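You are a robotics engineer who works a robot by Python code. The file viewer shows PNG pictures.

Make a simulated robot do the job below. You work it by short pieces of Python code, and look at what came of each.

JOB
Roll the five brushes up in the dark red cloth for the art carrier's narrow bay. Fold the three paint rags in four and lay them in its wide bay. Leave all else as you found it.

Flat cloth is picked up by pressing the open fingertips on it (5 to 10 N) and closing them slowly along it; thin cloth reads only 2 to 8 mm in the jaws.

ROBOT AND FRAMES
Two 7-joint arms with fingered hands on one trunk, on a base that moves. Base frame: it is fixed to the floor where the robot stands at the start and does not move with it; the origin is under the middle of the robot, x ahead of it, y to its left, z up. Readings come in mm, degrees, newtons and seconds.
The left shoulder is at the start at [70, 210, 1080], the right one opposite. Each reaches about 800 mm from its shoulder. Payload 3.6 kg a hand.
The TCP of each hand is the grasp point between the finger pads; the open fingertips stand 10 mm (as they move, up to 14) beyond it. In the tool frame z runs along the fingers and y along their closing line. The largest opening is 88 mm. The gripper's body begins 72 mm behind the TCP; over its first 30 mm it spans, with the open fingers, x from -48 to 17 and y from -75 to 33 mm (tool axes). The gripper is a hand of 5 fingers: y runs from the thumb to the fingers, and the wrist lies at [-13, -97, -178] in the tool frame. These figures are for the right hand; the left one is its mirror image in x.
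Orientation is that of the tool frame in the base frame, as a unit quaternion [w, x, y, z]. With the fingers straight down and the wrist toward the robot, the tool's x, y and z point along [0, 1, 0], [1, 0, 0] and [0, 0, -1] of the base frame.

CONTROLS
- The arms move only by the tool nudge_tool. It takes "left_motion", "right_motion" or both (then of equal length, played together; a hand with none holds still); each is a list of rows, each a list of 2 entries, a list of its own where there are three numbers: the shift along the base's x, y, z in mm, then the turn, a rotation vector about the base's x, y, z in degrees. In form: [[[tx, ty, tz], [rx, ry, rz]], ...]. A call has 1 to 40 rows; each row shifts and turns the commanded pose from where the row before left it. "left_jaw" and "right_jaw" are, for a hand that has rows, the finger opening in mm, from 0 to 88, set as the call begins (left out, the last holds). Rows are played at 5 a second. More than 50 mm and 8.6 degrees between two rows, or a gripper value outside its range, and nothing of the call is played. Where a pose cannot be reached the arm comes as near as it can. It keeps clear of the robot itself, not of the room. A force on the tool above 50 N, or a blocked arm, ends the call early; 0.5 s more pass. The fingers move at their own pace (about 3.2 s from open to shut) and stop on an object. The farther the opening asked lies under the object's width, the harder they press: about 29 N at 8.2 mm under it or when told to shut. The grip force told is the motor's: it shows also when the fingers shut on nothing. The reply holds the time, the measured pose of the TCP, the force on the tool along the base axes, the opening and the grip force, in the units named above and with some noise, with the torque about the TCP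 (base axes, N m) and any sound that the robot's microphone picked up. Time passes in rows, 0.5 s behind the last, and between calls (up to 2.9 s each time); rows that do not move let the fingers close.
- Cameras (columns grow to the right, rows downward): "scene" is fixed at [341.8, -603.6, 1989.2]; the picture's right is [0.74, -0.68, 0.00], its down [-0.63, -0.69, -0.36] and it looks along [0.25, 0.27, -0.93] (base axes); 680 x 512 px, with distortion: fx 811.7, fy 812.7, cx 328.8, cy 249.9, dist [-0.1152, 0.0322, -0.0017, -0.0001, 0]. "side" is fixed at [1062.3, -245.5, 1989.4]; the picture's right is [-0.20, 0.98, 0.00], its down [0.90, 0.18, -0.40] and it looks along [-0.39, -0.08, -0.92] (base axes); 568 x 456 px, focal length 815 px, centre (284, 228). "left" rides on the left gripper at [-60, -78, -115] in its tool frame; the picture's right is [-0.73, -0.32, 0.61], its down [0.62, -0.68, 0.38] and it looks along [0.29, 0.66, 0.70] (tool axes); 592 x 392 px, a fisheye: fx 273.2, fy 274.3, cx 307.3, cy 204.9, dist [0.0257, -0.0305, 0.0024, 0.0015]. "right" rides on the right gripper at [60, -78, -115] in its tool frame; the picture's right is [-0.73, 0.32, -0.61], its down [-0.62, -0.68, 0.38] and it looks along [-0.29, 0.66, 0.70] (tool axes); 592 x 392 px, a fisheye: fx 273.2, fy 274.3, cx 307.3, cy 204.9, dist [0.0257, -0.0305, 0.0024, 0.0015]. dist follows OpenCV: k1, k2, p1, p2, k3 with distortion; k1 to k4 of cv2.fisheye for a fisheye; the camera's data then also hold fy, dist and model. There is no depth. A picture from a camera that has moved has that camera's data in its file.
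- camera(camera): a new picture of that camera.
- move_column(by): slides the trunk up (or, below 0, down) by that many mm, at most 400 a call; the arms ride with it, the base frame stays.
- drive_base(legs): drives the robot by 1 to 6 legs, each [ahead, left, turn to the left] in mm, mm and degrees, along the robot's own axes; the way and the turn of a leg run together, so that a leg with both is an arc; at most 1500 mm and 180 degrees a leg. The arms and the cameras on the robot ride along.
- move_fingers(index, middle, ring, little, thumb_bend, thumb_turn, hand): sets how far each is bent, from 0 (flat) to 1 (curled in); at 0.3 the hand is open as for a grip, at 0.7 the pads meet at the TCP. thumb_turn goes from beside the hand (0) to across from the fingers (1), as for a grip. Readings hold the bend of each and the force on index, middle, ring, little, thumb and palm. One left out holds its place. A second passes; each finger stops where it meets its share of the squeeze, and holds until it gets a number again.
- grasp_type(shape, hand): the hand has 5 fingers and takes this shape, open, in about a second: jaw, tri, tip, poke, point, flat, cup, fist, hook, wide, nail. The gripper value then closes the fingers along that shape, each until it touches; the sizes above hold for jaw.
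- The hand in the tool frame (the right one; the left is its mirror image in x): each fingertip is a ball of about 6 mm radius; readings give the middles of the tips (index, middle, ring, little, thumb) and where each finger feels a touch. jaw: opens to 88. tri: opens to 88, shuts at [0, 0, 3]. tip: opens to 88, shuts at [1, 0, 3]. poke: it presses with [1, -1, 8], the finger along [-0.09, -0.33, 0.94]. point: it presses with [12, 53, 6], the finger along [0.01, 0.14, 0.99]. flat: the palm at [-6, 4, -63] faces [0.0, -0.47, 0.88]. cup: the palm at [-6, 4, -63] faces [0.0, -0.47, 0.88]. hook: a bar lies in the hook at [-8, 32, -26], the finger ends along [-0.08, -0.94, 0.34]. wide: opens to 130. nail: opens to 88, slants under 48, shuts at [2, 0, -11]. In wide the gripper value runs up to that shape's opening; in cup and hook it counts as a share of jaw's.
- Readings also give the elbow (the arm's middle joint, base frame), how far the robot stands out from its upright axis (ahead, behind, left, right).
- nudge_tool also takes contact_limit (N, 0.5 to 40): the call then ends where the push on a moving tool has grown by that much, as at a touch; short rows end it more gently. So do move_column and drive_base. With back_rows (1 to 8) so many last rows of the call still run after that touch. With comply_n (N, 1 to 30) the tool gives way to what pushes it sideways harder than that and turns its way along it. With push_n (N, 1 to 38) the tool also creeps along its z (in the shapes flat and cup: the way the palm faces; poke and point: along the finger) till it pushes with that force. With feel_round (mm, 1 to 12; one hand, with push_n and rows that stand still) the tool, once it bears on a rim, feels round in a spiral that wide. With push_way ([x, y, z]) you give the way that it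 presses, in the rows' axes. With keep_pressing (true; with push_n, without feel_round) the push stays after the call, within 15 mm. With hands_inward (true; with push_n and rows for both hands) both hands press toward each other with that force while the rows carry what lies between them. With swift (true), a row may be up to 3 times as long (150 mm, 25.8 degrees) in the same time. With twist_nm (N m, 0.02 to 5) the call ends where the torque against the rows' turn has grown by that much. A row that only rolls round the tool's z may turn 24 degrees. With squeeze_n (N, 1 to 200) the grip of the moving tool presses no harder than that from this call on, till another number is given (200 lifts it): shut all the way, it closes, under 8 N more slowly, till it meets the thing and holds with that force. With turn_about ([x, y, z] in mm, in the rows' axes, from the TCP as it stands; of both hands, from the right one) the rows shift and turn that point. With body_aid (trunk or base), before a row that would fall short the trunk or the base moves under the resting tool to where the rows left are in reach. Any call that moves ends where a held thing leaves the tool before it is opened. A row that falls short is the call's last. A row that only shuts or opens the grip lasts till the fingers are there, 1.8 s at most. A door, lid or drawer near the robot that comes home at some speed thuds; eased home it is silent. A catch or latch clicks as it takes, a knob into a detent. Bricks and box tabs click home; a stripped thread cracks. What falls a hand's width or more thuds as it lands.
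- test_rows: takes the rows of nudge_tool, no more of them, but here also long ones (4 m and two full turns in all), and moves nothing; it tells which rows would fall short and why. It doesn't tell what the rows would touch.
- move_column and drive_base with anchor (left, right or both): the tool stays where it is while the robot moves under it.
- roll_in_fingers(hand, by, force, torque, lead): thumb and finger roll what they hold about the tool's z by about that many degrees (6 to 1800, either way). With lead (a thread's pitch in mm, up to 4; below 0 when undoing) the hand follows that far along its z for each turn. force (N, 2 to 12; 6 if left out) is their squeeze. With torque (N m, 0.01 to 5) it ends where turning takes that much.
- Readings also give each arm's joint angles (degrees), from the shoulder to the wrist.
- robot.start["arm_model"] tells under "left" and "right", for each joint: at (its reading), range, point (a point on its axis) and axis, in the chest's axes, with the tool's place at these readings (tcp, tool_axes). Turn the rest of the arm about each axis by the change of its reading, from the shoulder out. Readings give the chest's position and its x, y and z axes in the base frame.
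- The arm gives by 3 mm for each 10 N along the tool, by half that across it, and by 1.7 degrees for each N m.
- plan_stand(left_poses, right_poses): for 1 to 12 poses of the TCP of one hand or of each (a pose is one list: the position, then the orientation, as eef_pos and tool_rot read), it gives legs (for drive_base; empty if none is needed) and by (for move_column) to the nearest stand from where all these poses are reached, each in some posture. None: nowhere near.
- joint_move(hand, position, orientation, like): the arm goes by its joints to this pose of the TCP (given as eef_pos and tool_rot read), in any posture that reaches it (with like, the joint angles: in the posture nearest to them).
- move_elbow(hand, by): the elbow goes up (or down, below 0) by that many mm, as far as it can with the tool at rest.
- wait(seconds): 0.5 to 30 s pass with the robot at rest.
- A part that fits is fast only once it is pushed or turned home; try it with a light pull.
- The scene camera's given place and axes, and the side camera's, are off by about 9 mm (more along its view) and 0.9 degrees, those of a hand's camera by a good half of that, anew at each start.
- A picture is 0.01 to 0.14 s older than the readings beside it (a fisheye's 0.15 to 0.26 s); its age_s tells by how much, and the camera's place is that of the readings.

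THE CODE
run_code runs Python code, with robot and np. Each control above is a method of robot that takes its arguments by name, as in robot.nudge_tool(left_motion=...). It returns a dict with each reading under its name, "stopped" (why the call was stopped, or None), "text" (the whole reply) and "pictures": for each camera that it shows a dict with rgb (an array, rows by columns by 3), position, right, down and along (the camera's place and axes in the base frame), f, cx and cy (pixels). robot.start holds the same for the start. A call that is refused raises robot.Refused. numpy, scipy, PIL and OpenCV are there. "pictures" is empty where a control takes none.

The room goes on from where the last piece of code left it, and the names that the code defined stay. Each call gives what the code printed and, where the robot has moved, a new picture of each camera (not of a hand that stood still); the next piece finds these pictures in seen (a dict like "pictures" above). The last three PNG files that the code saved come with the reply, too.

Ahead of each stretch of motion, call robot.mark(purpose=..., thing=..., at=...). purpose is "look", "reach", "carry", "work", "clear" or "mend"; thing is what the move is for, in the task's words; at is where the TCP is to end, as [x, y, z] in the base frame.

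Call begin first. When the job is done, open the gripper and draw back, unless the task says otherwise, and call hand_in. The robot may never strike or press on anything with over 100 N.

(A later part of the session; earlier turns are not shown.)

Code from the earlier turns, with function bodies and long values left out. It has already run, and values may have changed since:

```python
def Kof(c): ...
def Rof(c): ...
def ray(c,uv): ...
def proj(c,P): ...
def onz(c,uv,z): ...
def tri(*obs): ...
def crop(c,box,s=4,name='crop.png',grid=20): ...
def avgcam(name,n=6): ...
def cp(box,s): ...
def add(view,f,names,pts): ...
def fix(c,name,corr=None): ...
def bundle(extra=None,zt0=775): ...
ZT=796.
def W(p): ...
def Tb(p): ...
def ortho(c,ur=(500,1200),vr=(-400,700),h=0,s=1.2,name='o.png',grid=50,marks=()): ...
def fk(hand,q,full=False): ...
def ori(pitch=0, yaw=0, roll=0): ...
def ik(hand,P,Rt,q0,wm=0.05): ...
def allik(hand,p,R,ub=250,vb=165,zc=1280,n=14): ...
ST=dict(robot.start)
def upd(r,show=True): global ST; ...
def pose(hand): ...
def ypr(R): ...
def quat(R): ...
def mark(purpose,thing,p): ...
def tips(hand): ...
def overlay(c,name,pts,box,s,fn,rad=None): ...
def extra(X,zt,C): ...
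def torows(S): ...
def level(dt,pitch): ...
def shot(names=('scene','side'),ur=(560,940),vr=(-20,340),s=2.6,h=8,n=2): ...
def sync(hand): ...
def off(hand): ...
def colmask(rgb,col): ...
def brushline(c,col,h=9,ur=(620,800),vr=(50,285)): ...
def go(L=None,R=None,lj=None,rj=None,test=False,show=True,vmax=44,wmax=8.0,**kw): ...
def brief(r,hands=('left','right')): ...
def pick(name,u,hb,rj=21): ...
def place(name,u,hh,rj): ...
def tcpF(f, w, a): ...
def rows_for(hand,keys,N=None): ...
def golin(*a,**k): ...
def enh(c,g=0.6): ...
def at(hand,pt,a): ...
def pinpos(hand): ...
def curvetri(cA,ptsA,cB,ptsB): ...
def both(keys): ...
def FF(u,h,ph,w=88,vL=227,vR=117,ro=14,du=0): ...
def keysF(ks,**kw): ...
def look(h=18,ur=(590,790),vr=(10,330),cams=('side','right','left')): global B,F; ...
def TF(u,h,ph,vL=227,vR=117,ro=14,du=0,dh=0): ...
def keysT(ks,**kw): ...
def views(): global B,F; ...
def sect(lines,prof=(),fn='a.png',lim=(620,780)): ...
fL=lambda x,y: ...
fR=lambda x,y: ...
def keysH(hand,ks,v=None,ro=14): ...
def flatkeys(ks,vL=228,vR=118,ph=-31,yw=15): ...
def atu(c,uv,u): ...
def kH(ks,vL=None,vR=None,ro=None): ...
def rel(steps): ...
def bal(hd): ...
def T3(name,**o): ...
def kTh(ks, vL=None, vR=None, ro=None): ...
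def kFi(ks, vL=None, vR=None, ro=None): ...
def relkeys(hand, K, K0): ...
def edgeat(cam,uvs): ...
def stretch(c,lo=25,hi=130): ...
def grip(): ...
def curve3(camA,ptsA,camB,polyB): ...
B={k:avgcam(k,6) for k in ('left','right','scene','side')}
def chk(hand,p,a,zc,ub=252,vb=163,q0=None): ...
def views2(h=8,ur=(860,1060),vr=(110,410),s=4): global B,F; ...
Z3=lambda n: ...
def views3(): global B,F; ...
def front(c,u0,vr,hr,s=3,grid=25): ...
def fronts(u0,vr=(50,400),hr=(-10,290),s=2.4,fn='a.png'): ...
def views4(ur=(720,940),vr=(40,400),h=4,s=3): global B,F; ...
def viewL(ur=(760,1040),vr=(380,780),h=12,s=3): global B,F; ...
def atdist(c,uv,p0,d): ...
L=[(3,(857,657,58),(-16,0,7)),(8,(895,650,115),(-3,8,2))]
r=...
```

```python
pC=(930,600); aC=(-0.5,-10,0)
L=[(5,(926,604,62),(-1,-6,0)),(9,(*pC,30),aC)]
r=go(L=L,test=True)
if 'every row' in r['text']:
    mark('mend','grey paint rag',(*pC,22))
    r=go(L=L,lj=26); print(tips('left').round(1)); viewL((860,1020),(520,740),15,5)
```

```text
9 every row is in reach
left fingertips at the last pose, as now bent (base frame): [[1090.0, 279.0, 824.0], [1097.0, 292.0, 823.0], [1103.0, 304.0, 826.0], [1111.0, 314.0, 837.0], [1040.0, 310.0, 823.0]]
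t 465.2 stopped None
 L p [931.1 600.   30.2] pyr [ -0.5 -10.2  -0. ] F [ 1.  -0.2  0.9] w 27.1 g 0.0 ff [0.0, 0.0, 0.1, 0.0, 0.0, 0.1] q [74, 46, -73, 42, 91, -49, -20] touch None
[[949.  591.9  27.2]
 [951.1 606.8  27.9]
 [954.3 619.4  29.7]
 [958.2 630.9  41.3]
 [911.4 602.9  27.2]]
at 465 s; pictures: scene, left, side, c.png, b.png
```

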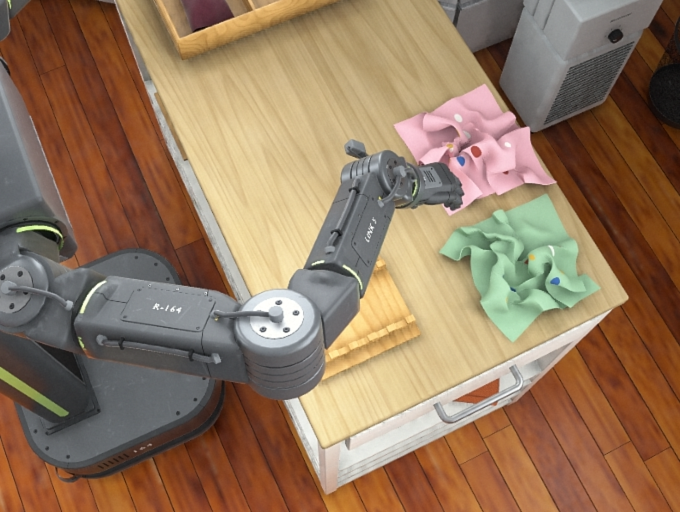

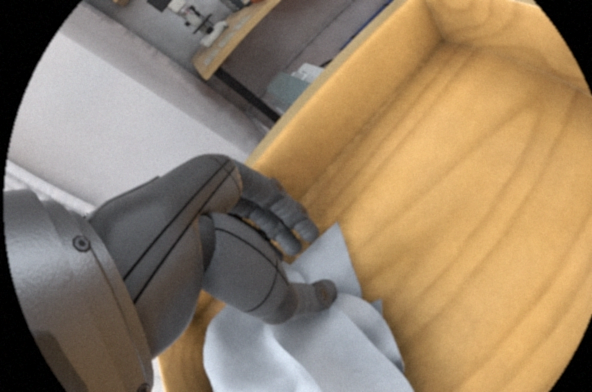

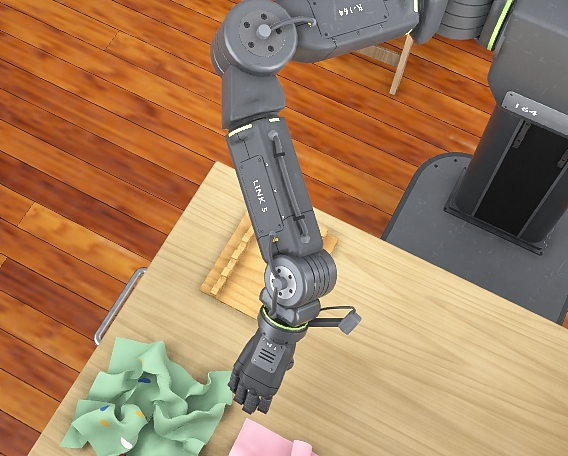

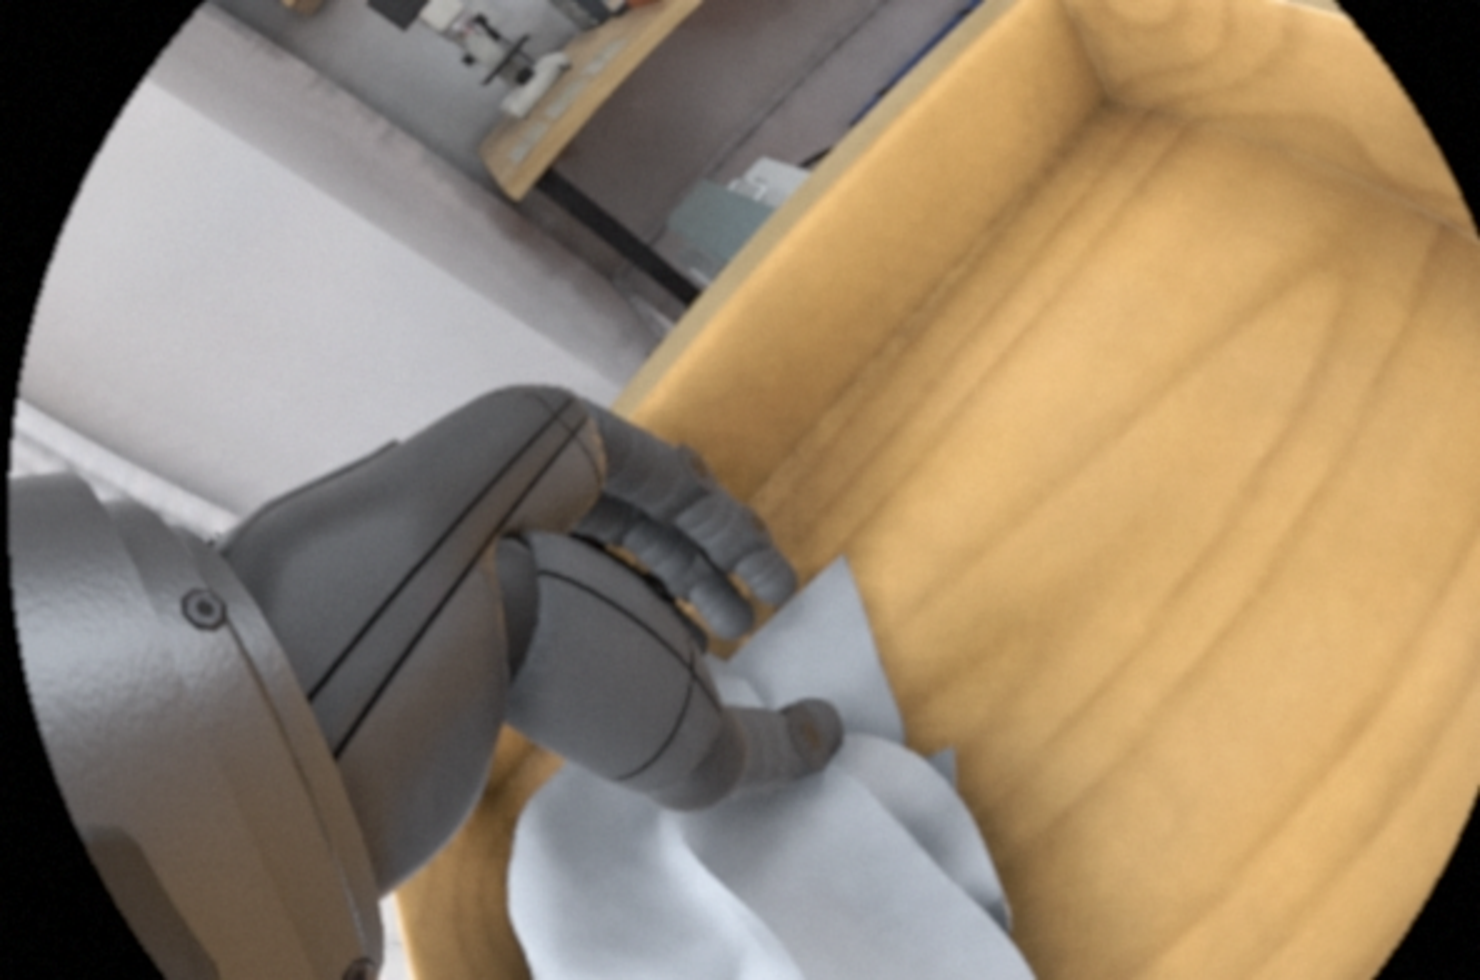

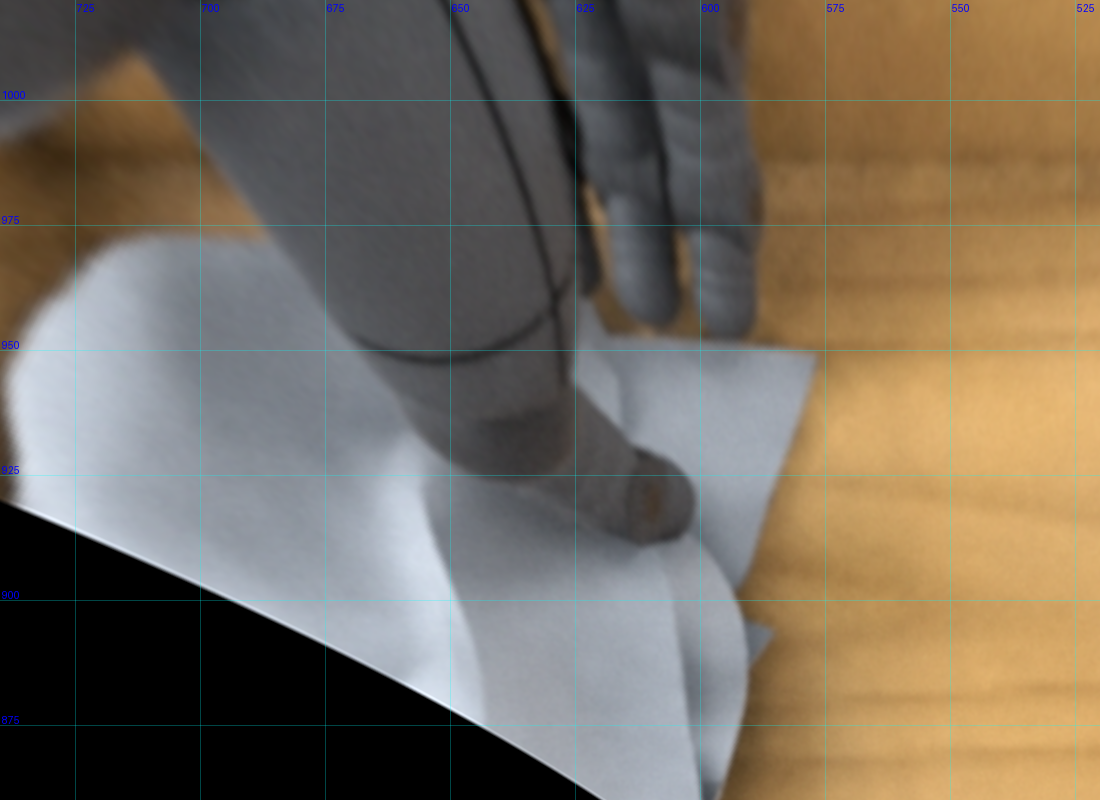

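```python
r=robot.nudge_tool(left_motion=rel([(-1.5,-5,0),(-1,-3,-3),(0,0,-3)])+Z3(4),push_n=6); upd(r); print(tips('left').round(1))
r=robot.nudge_tool(left_motion=Z3(3),left_jaw=14,push_n=6); upd(r); sync('left'); grip()
viewL((860,1020),(520,740),15,5)
```

```text
t 467.3 stopped None
 L p [928.6 591.9  22.4] pyr [ -0.6 -10.    0.1] F [1.4 0.5 5.2] w 20.2 g 1.9 ff [0.0, 0.1, 0.1, 0.0, 0.1, 0.1] q [73, 47, -73, 45, 89, -48, -17] touch None
 R p [878.9 -44.2  74. ] pyr [-3.8 -0.   0.2] F [ 0.5 -0.4 -0.7] w 31.7 g 0.0 ff [0.0, 0.0, 0.0, 0.0, 0.0, 0.0] q [106, 42, -122, 94, 60, -46, 70] touch None
[[941.6 584.9  19.9]
 [946.5 598.6  19.8]
 [944.9 612.5  21.8]
 [947.7 624.   32.4]
 [918.6 594.1  20.8]]
t 469.4 stopped None
 L p [929.1 591.3  22.5] pyr [ -0.6 -10.    0.2] F [ 2.3 -0.3  7. ] w 6.5 g 0.7 ff [0.6, 0.0, 0.1, 0.0, 0.0, 0.1] q [73, 47, -73, 45, 90, -48, -18] touch [[-7.8, 10.7, 10.8], None, None, None, None]
 R p [878.8 -44.6  74. ] pyr [-3.8 -0.   0.2] F [ 0.4 -0.2 -0.7] w 31.7 g 0.0 ff [0.0, 0.0, 0.1, 0.1, 0.1, 0.0] q [106, 42, -122, 94, 60, -46, 70] touch None
left 16.6 [[-4.9, 9.3, 2.9], [9.3, 9.3, 2.9], [23.9, 4.4, 0.2], [0.2, -6.4, 1.1]]
right 45.2 [[4.3, 21.8, 2.9], [-9.3, 21.7, 3.3], [-23.0, 21.0, 1.2], [-0.4, -23.2, 2.9]]
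at 469 s; pictures: scene, left, side, c.png, b.png
```

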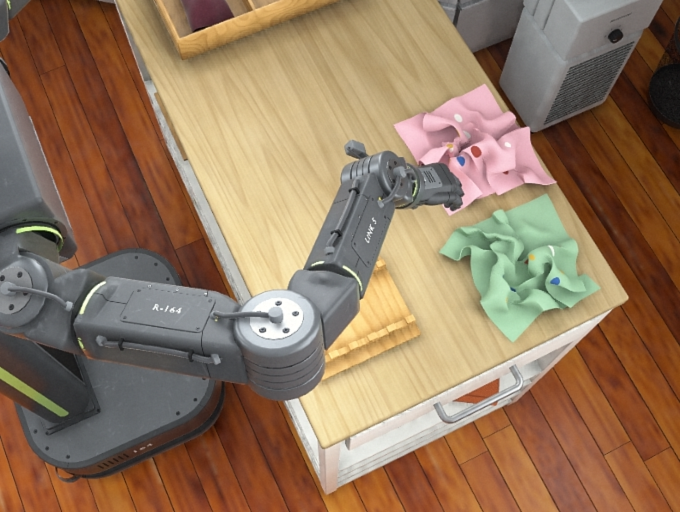

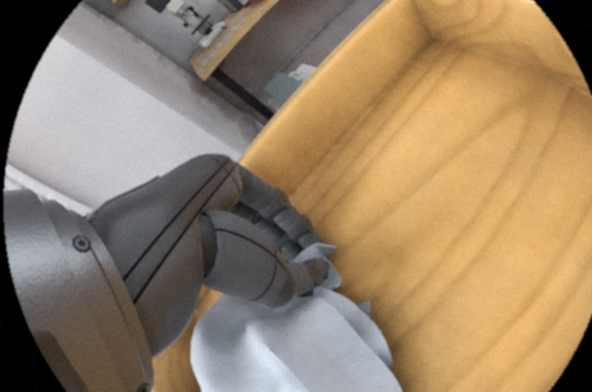

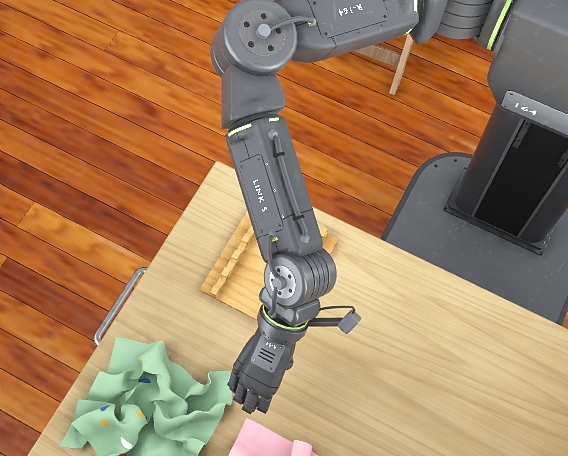

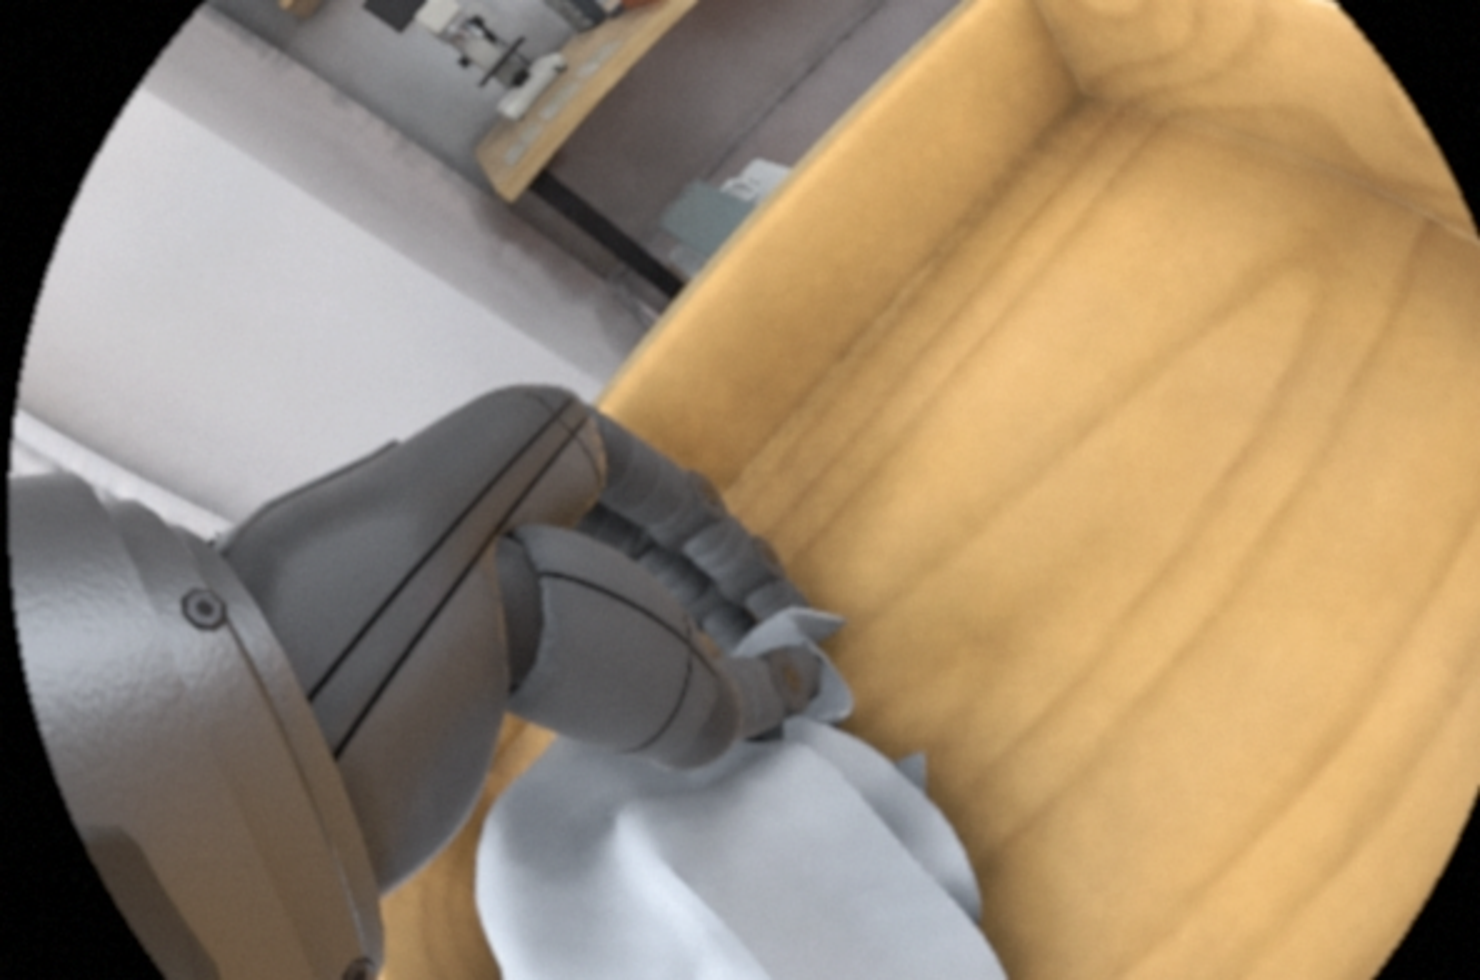

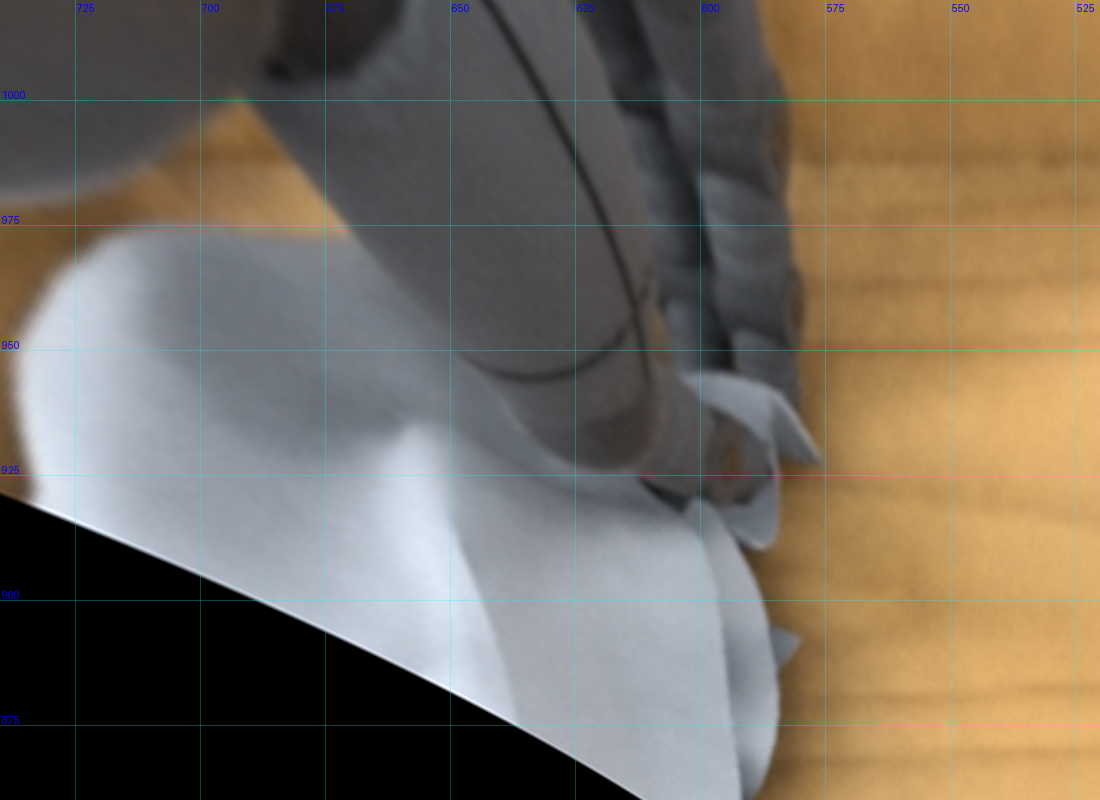

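```python
r=robot.nudge_tool(left_motion=rel([(0,0,0.8),(0,0,0.8)])+Z3(3),left_jaw=0); upd(r,False); sync('left'); grip()
L=[(3,(927,592,42),(-1,-10,0)),(10,(895,570,200),(-18,-14,0)),(16,(880,480,370),(-34,-22,0)),(22,(880,290,415),(-38,-35,0))]
r=go(L=L,test=True)
if 'every row' in r['text']:
    mark('mend','grey paint rag',(880,290,415))
    r=go(L=L); grip(); views3(); crop(B['side'],(350,330,568,456),5,'b.png',10)
```

```text
left 9.6 [[-6.0, 9.2, 3.5], [8.6, 5.3, 2.9], [23.3, 1.6, 0.5], [-1.8, 1.9, -1.2]]
right 45.2 [[4.3, 21.8, 2.9], [-9.3, 21.7, 3.3], [-23.0, 21.0, 1.2], [-0.4, -23.2, 2.9]]
22 every row is in reach
left fingertips at the last pose, as now bent (base frame): [[929.0, 5.0, 1214.0], [937.0, 17.0, 1212.0], [945.0, 30.0, 1212.0], [952.0, 41.0, 1221.0], [925.0, 14.0, 1213.0]]
t 476.7 stopped None
 L p [879.3 290.3 415.4] pyr [-37.8 -35.1   0.3] F [1.4 0.  0.3] w 0.0 g 28.2 ff [0.0, 0.0, 0.0, 0.0, 0.1, 0.0] q [97, 45, -62, 92, 78, -50, 16] touch None
left 10.8 [[-6.3, 11.6, 4.9], [10.2, 0.6, 0.9], [23.2, -0.2, -0.1], [-3.0, 3.0, -0.8]]
right 45.2 [[4.3, 21.8, 2.9], [-9.3, 21.7, 3.3], [-23.0, 21.0, 1.2], [-0.4, -23.2, 2.9]]
at 478 s; pictures: scene, left, side, c.png, a.png, b.png
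```

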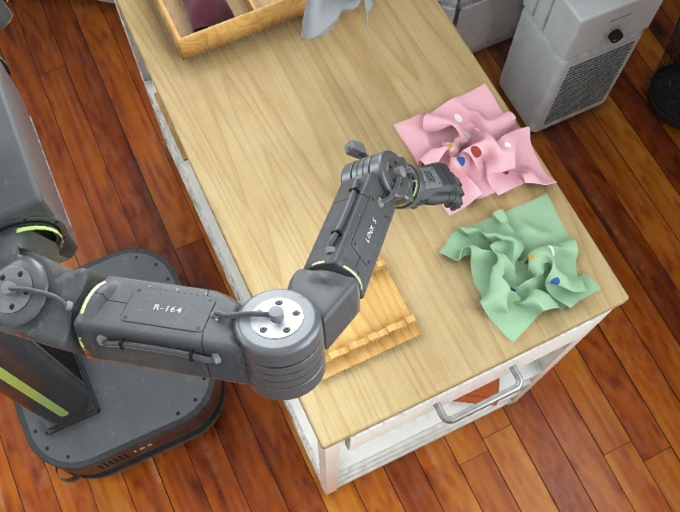

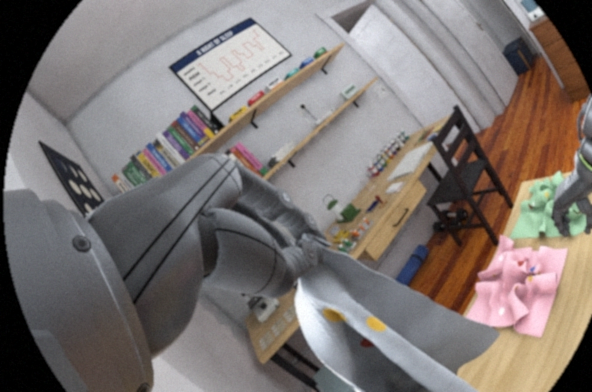

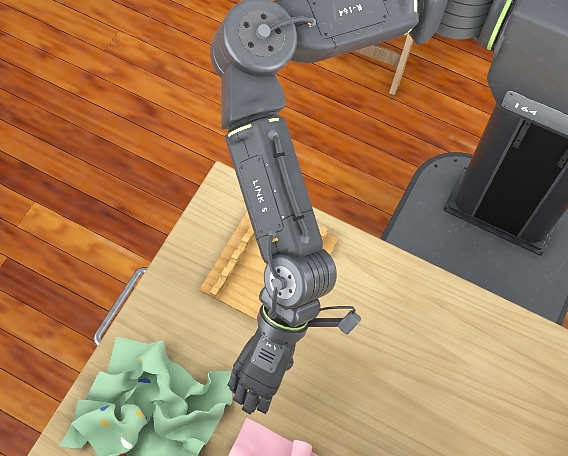

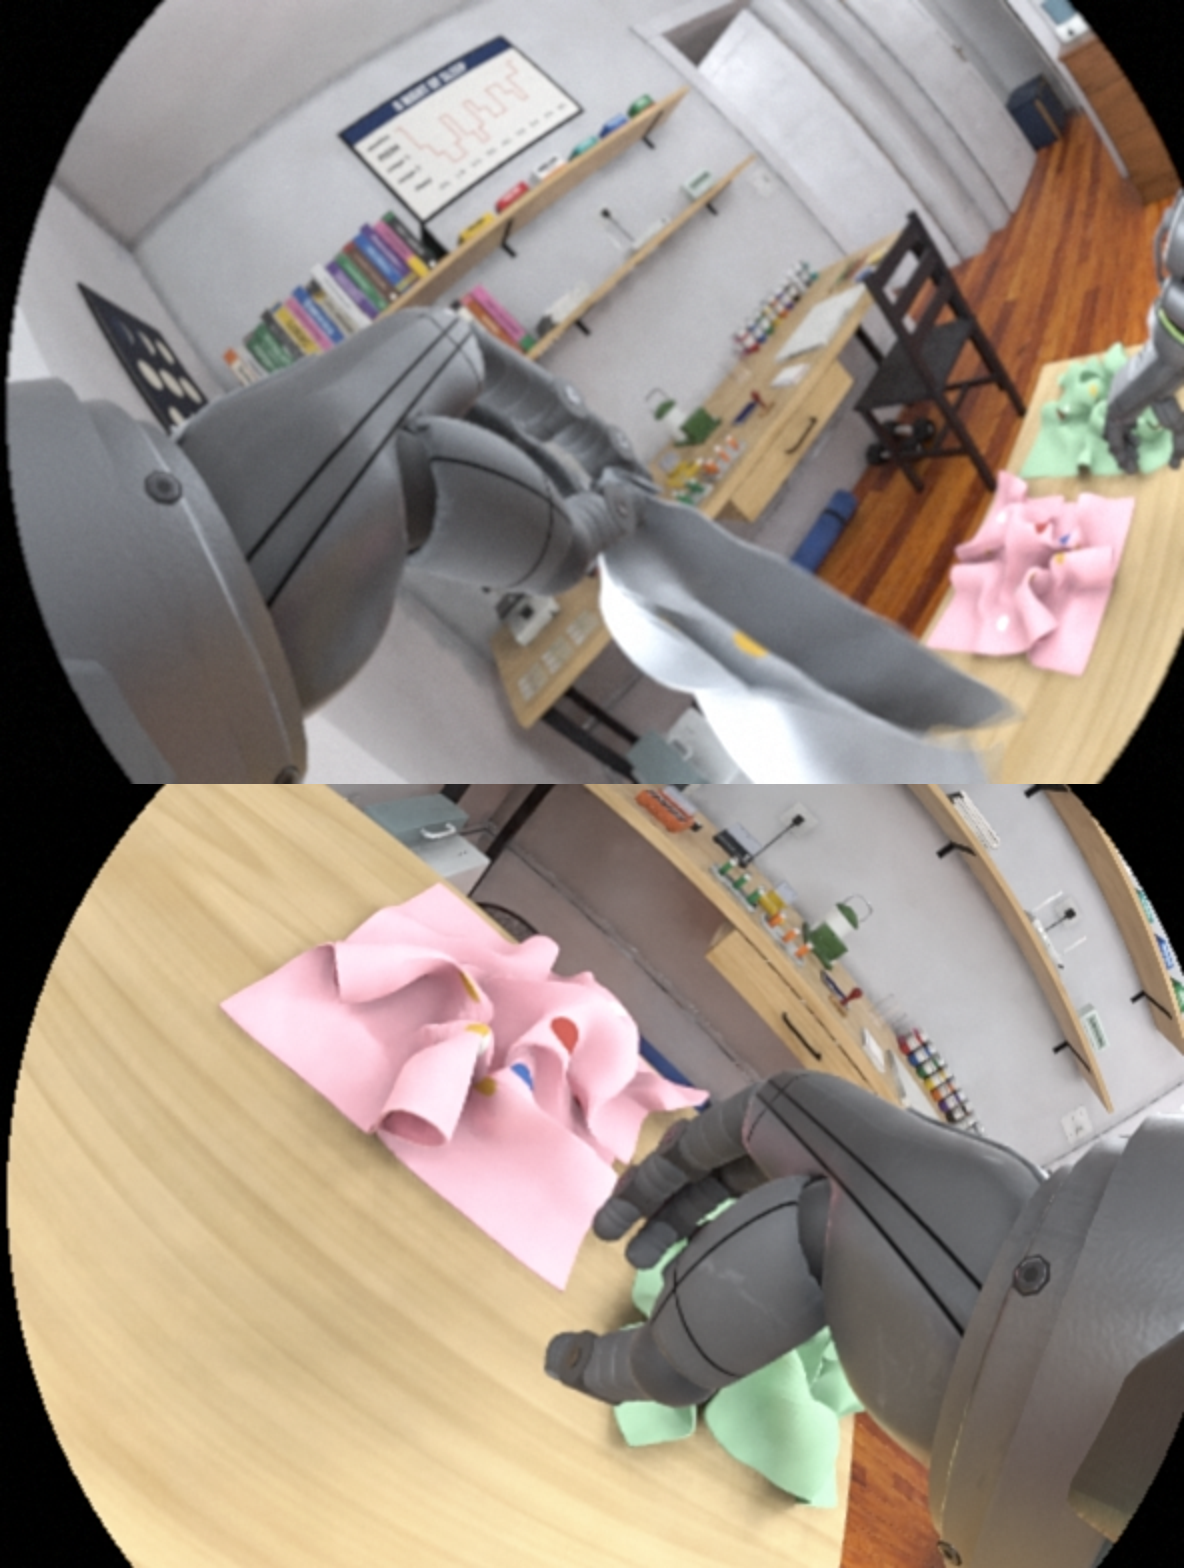

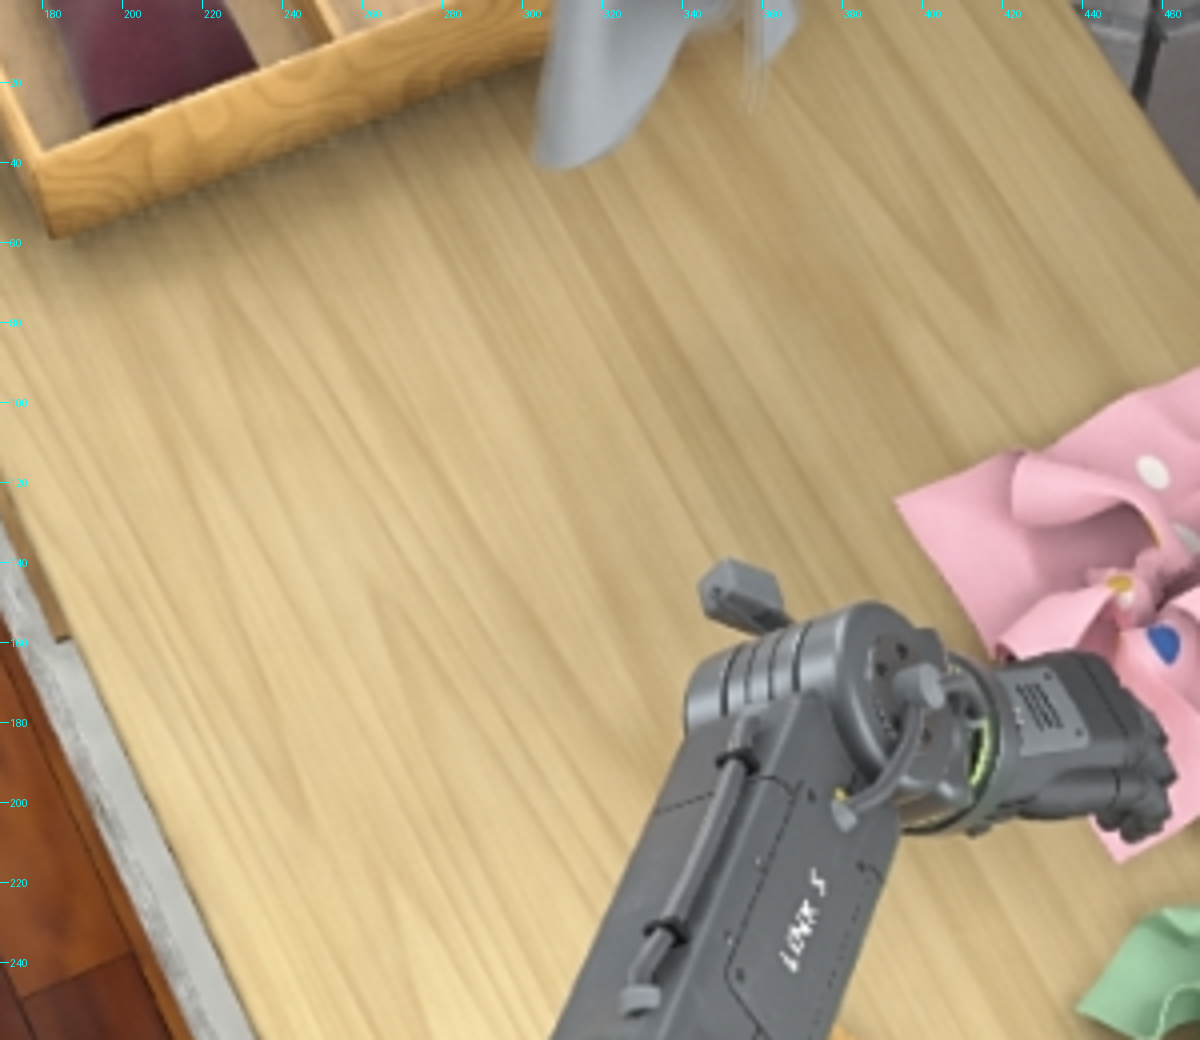

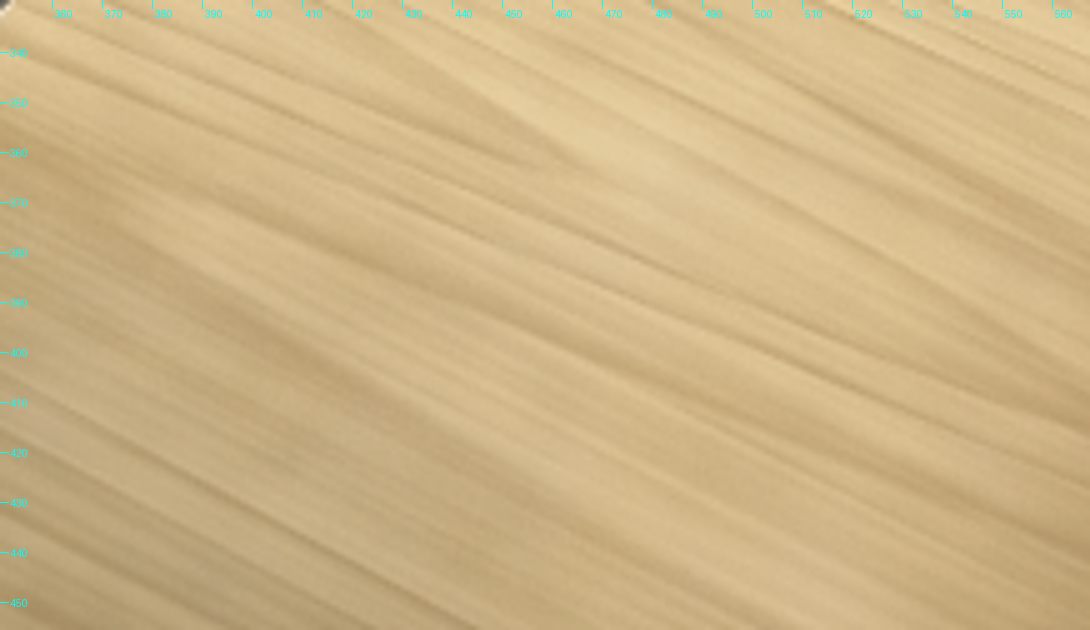

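```python
B={k:avgcam(k,1) for k in ('left','right','scene','side')}; F={k:fix(B[k],k) for k in B}
crop(enh(B['scene'],.7),(280,0,400,70),9,'a.png',10); crop(enh(B['left'],.8),(280,220,592,392),4,'b.png',20)
print(ST['t'])
```

```text
476.7
at 481 s; pictures: a.png, b.png
```

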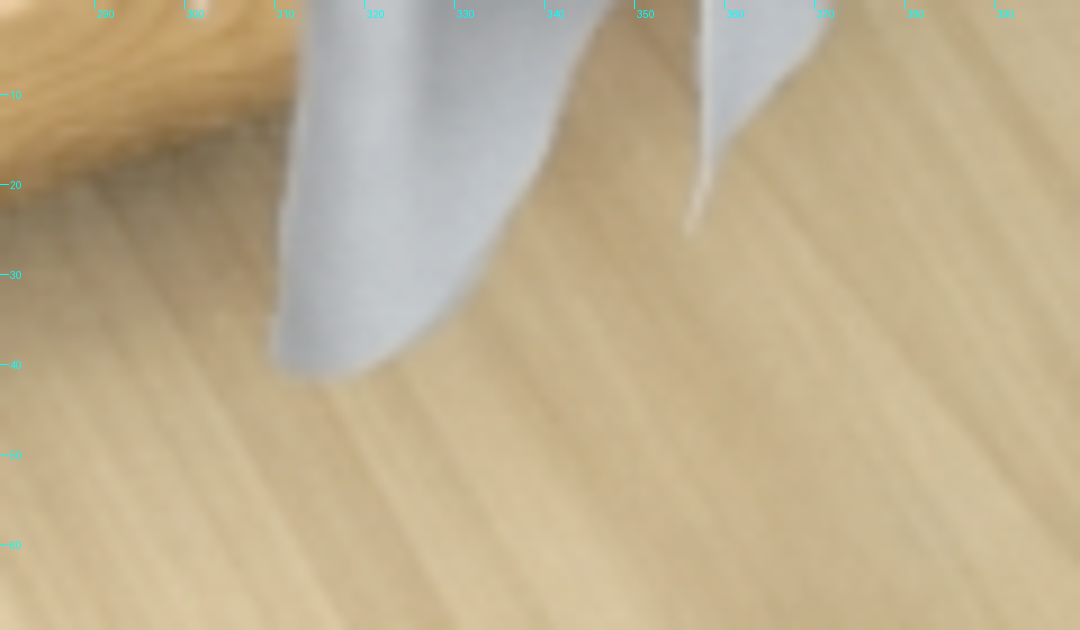

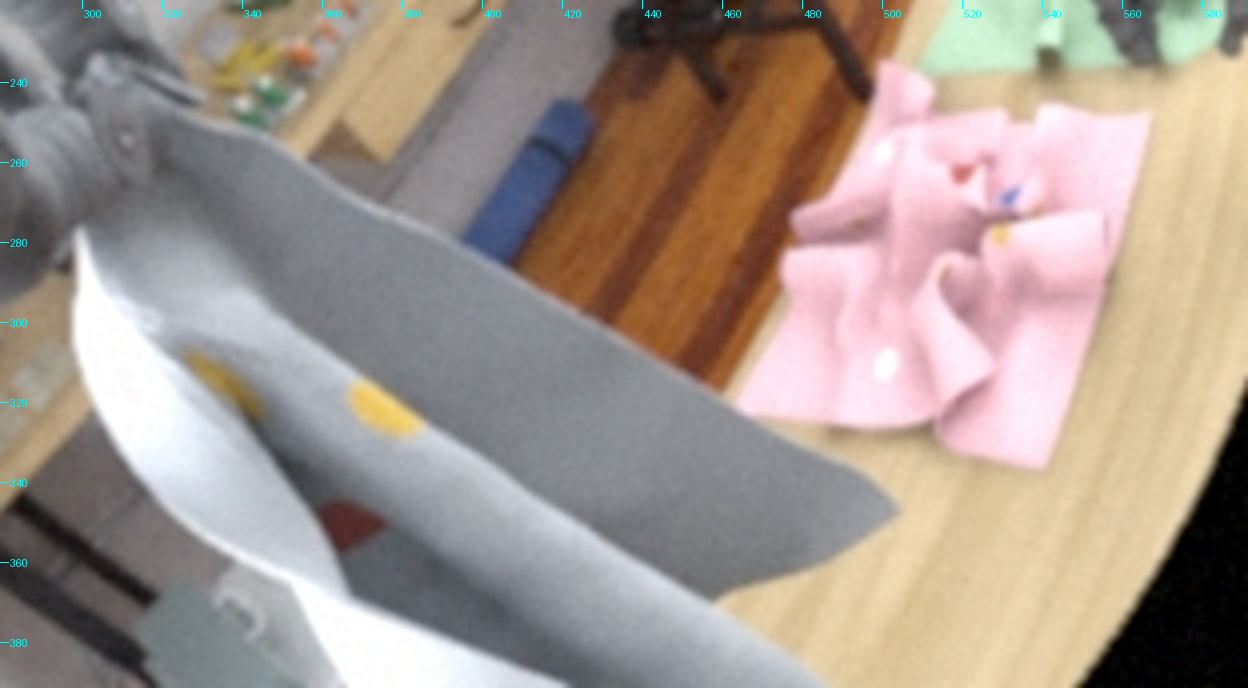

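```python
Fx=F
T3('D',left=(504,347),scene=(356,26))
print(atdist(F['left'],(504,347),pose('left')[0],255), atdist(F['scene'],(356,26),pose('left')[0],255))
for uv in [(310,40),(370,4),(340,18)]:
    print(uv,[Tb(onz(F['scene'],[uv],ZT+h))[0].round() for h in (40,100,160)])
B={k:avgcam(k,1) for k in ('left','right','scene','side')}; F={k:fix(B[k],k) for k in B}
crop(enh(B['scene'],.7),(280,0,400,70),9,'a.png',10); crop(enh(B['left'],.8),(280,220,592,392),4,'b.png',20)
```

```text
D [883.3 217.9 181.8] [0.1, 0.1]
[array([682., 353., 564.]), array([890., 215., 172.])] [array([794.,  50., 426.]), array([890., 225., 169.])]
(310, 40) [array([852., 321.,  40.]), array([835., 279., 100.]), array([817., 238., 160.])]
(370, 4) [array([982., 346.,  40.]), array([957., 303., 100.]), array([933., 261., 160.])]
(340, 18) [array([920., 341.,  40.]), array([899., 299., 100.]), array([877., 256., 160.])]
at 483 s; pictures: a.png, b.png
```

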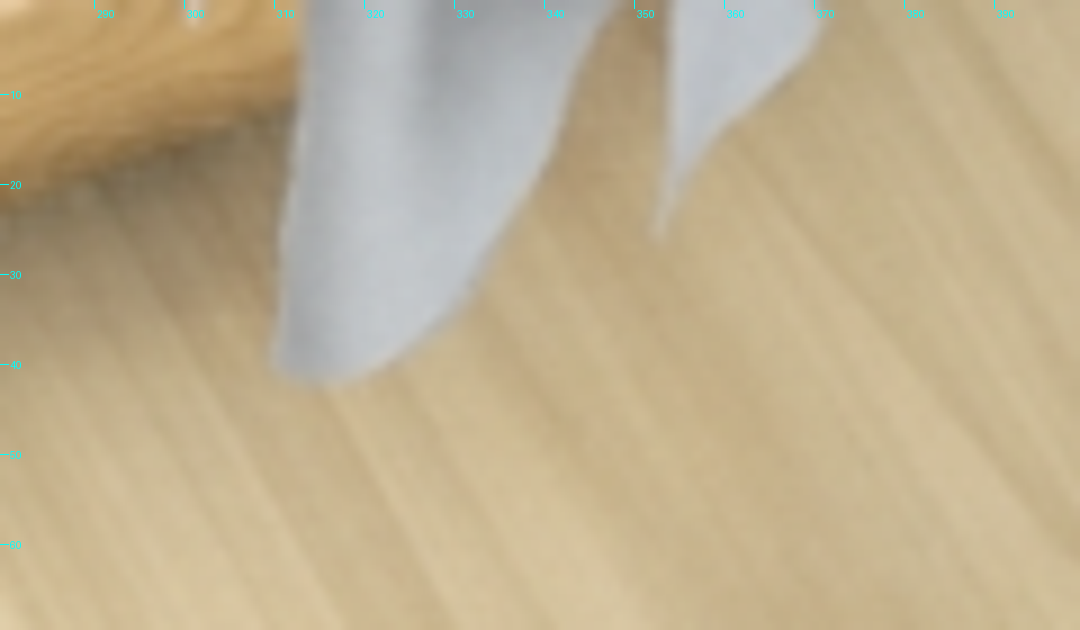

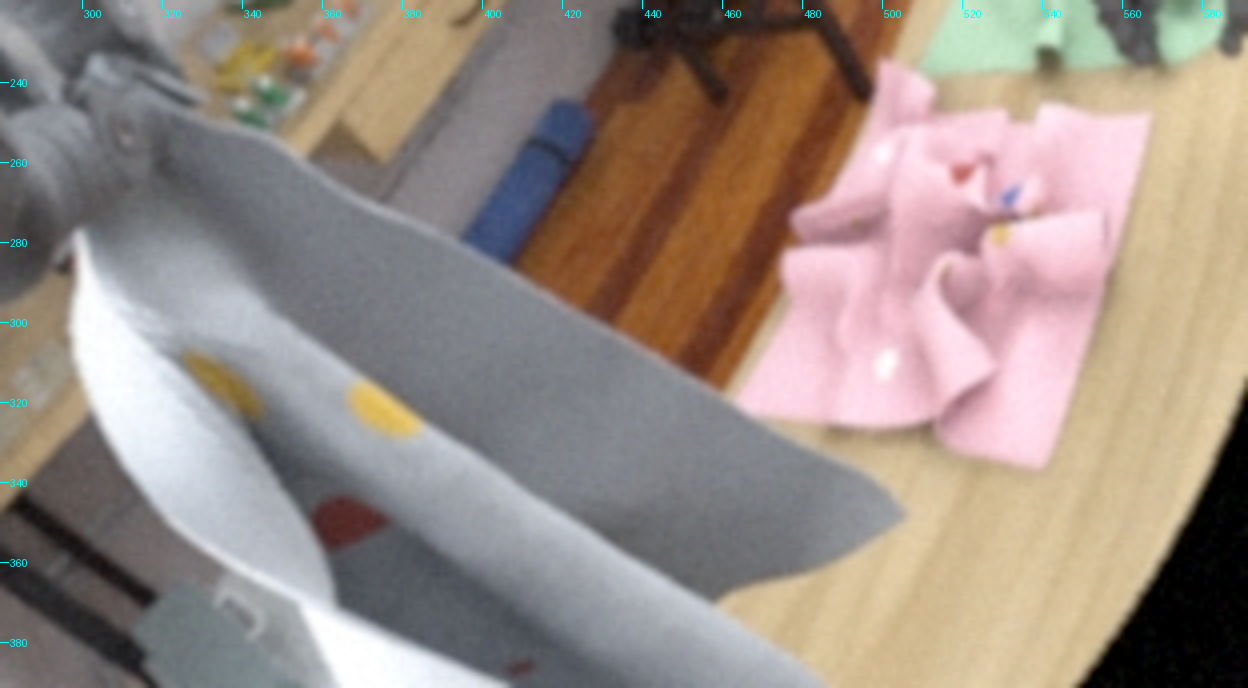

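```python
R=[(6,(872,60,150),(-6,-4,25)),(14,(880,180,215),(-5,-10,58))]
r=go(R=R,test=True)
if 'every row' in r['text']:
    mark('mend','grey paint rag',(885,233,189))
    r=go(R=R,rj=50); print(tips('right').round(1))
def view5():
    global B,F,Fx
    B={k:avgcam(k,1) for k in ('left','right','scene','side')}; F={k:fix(B[k],k) for k in B}; Fx=F
    crop(enh(B['scene'],.7),(280,0,420,100),8,'a.png',10); crop(enh(B['left'],.8),(280,200,592,392),4,'b.png',20); crop(enh(B['right'],.8),(100,60,420,392),4,'c.png',20)
view5()
```

```text
14 every row is in reach
right fingertips at the last pose, as now bent (base frame): [[915.0, -95.0, 1014.0], [912.0, -102.0, 1002.0], [909.0, -110.0, 991.0], [904.0, -126.0, 986.0], [874.0, -77.0, 1006.0]]
t 486.7 stopped None
 R p [879.2 179.8 213.4] pyr [-4.6 -9.8 58.1] F [-2.2  1.4  1. ] w 49.0 g 0.0 ff [0.0, 0.0, 0.0, 0.0, 0.0, 0.0] q [91, 36, -92, 98, 42, -32, 120] touch None
[[911.1 180.3 217.4]
 [909.9 172.9 206.7]
 [909.  162.9 195.7]
 [908.6 146.4 191. ]
 [848.5 187.5 208.9]]
at 487 s; pictures: scene, right, side, a.png, b.png, c.png
```

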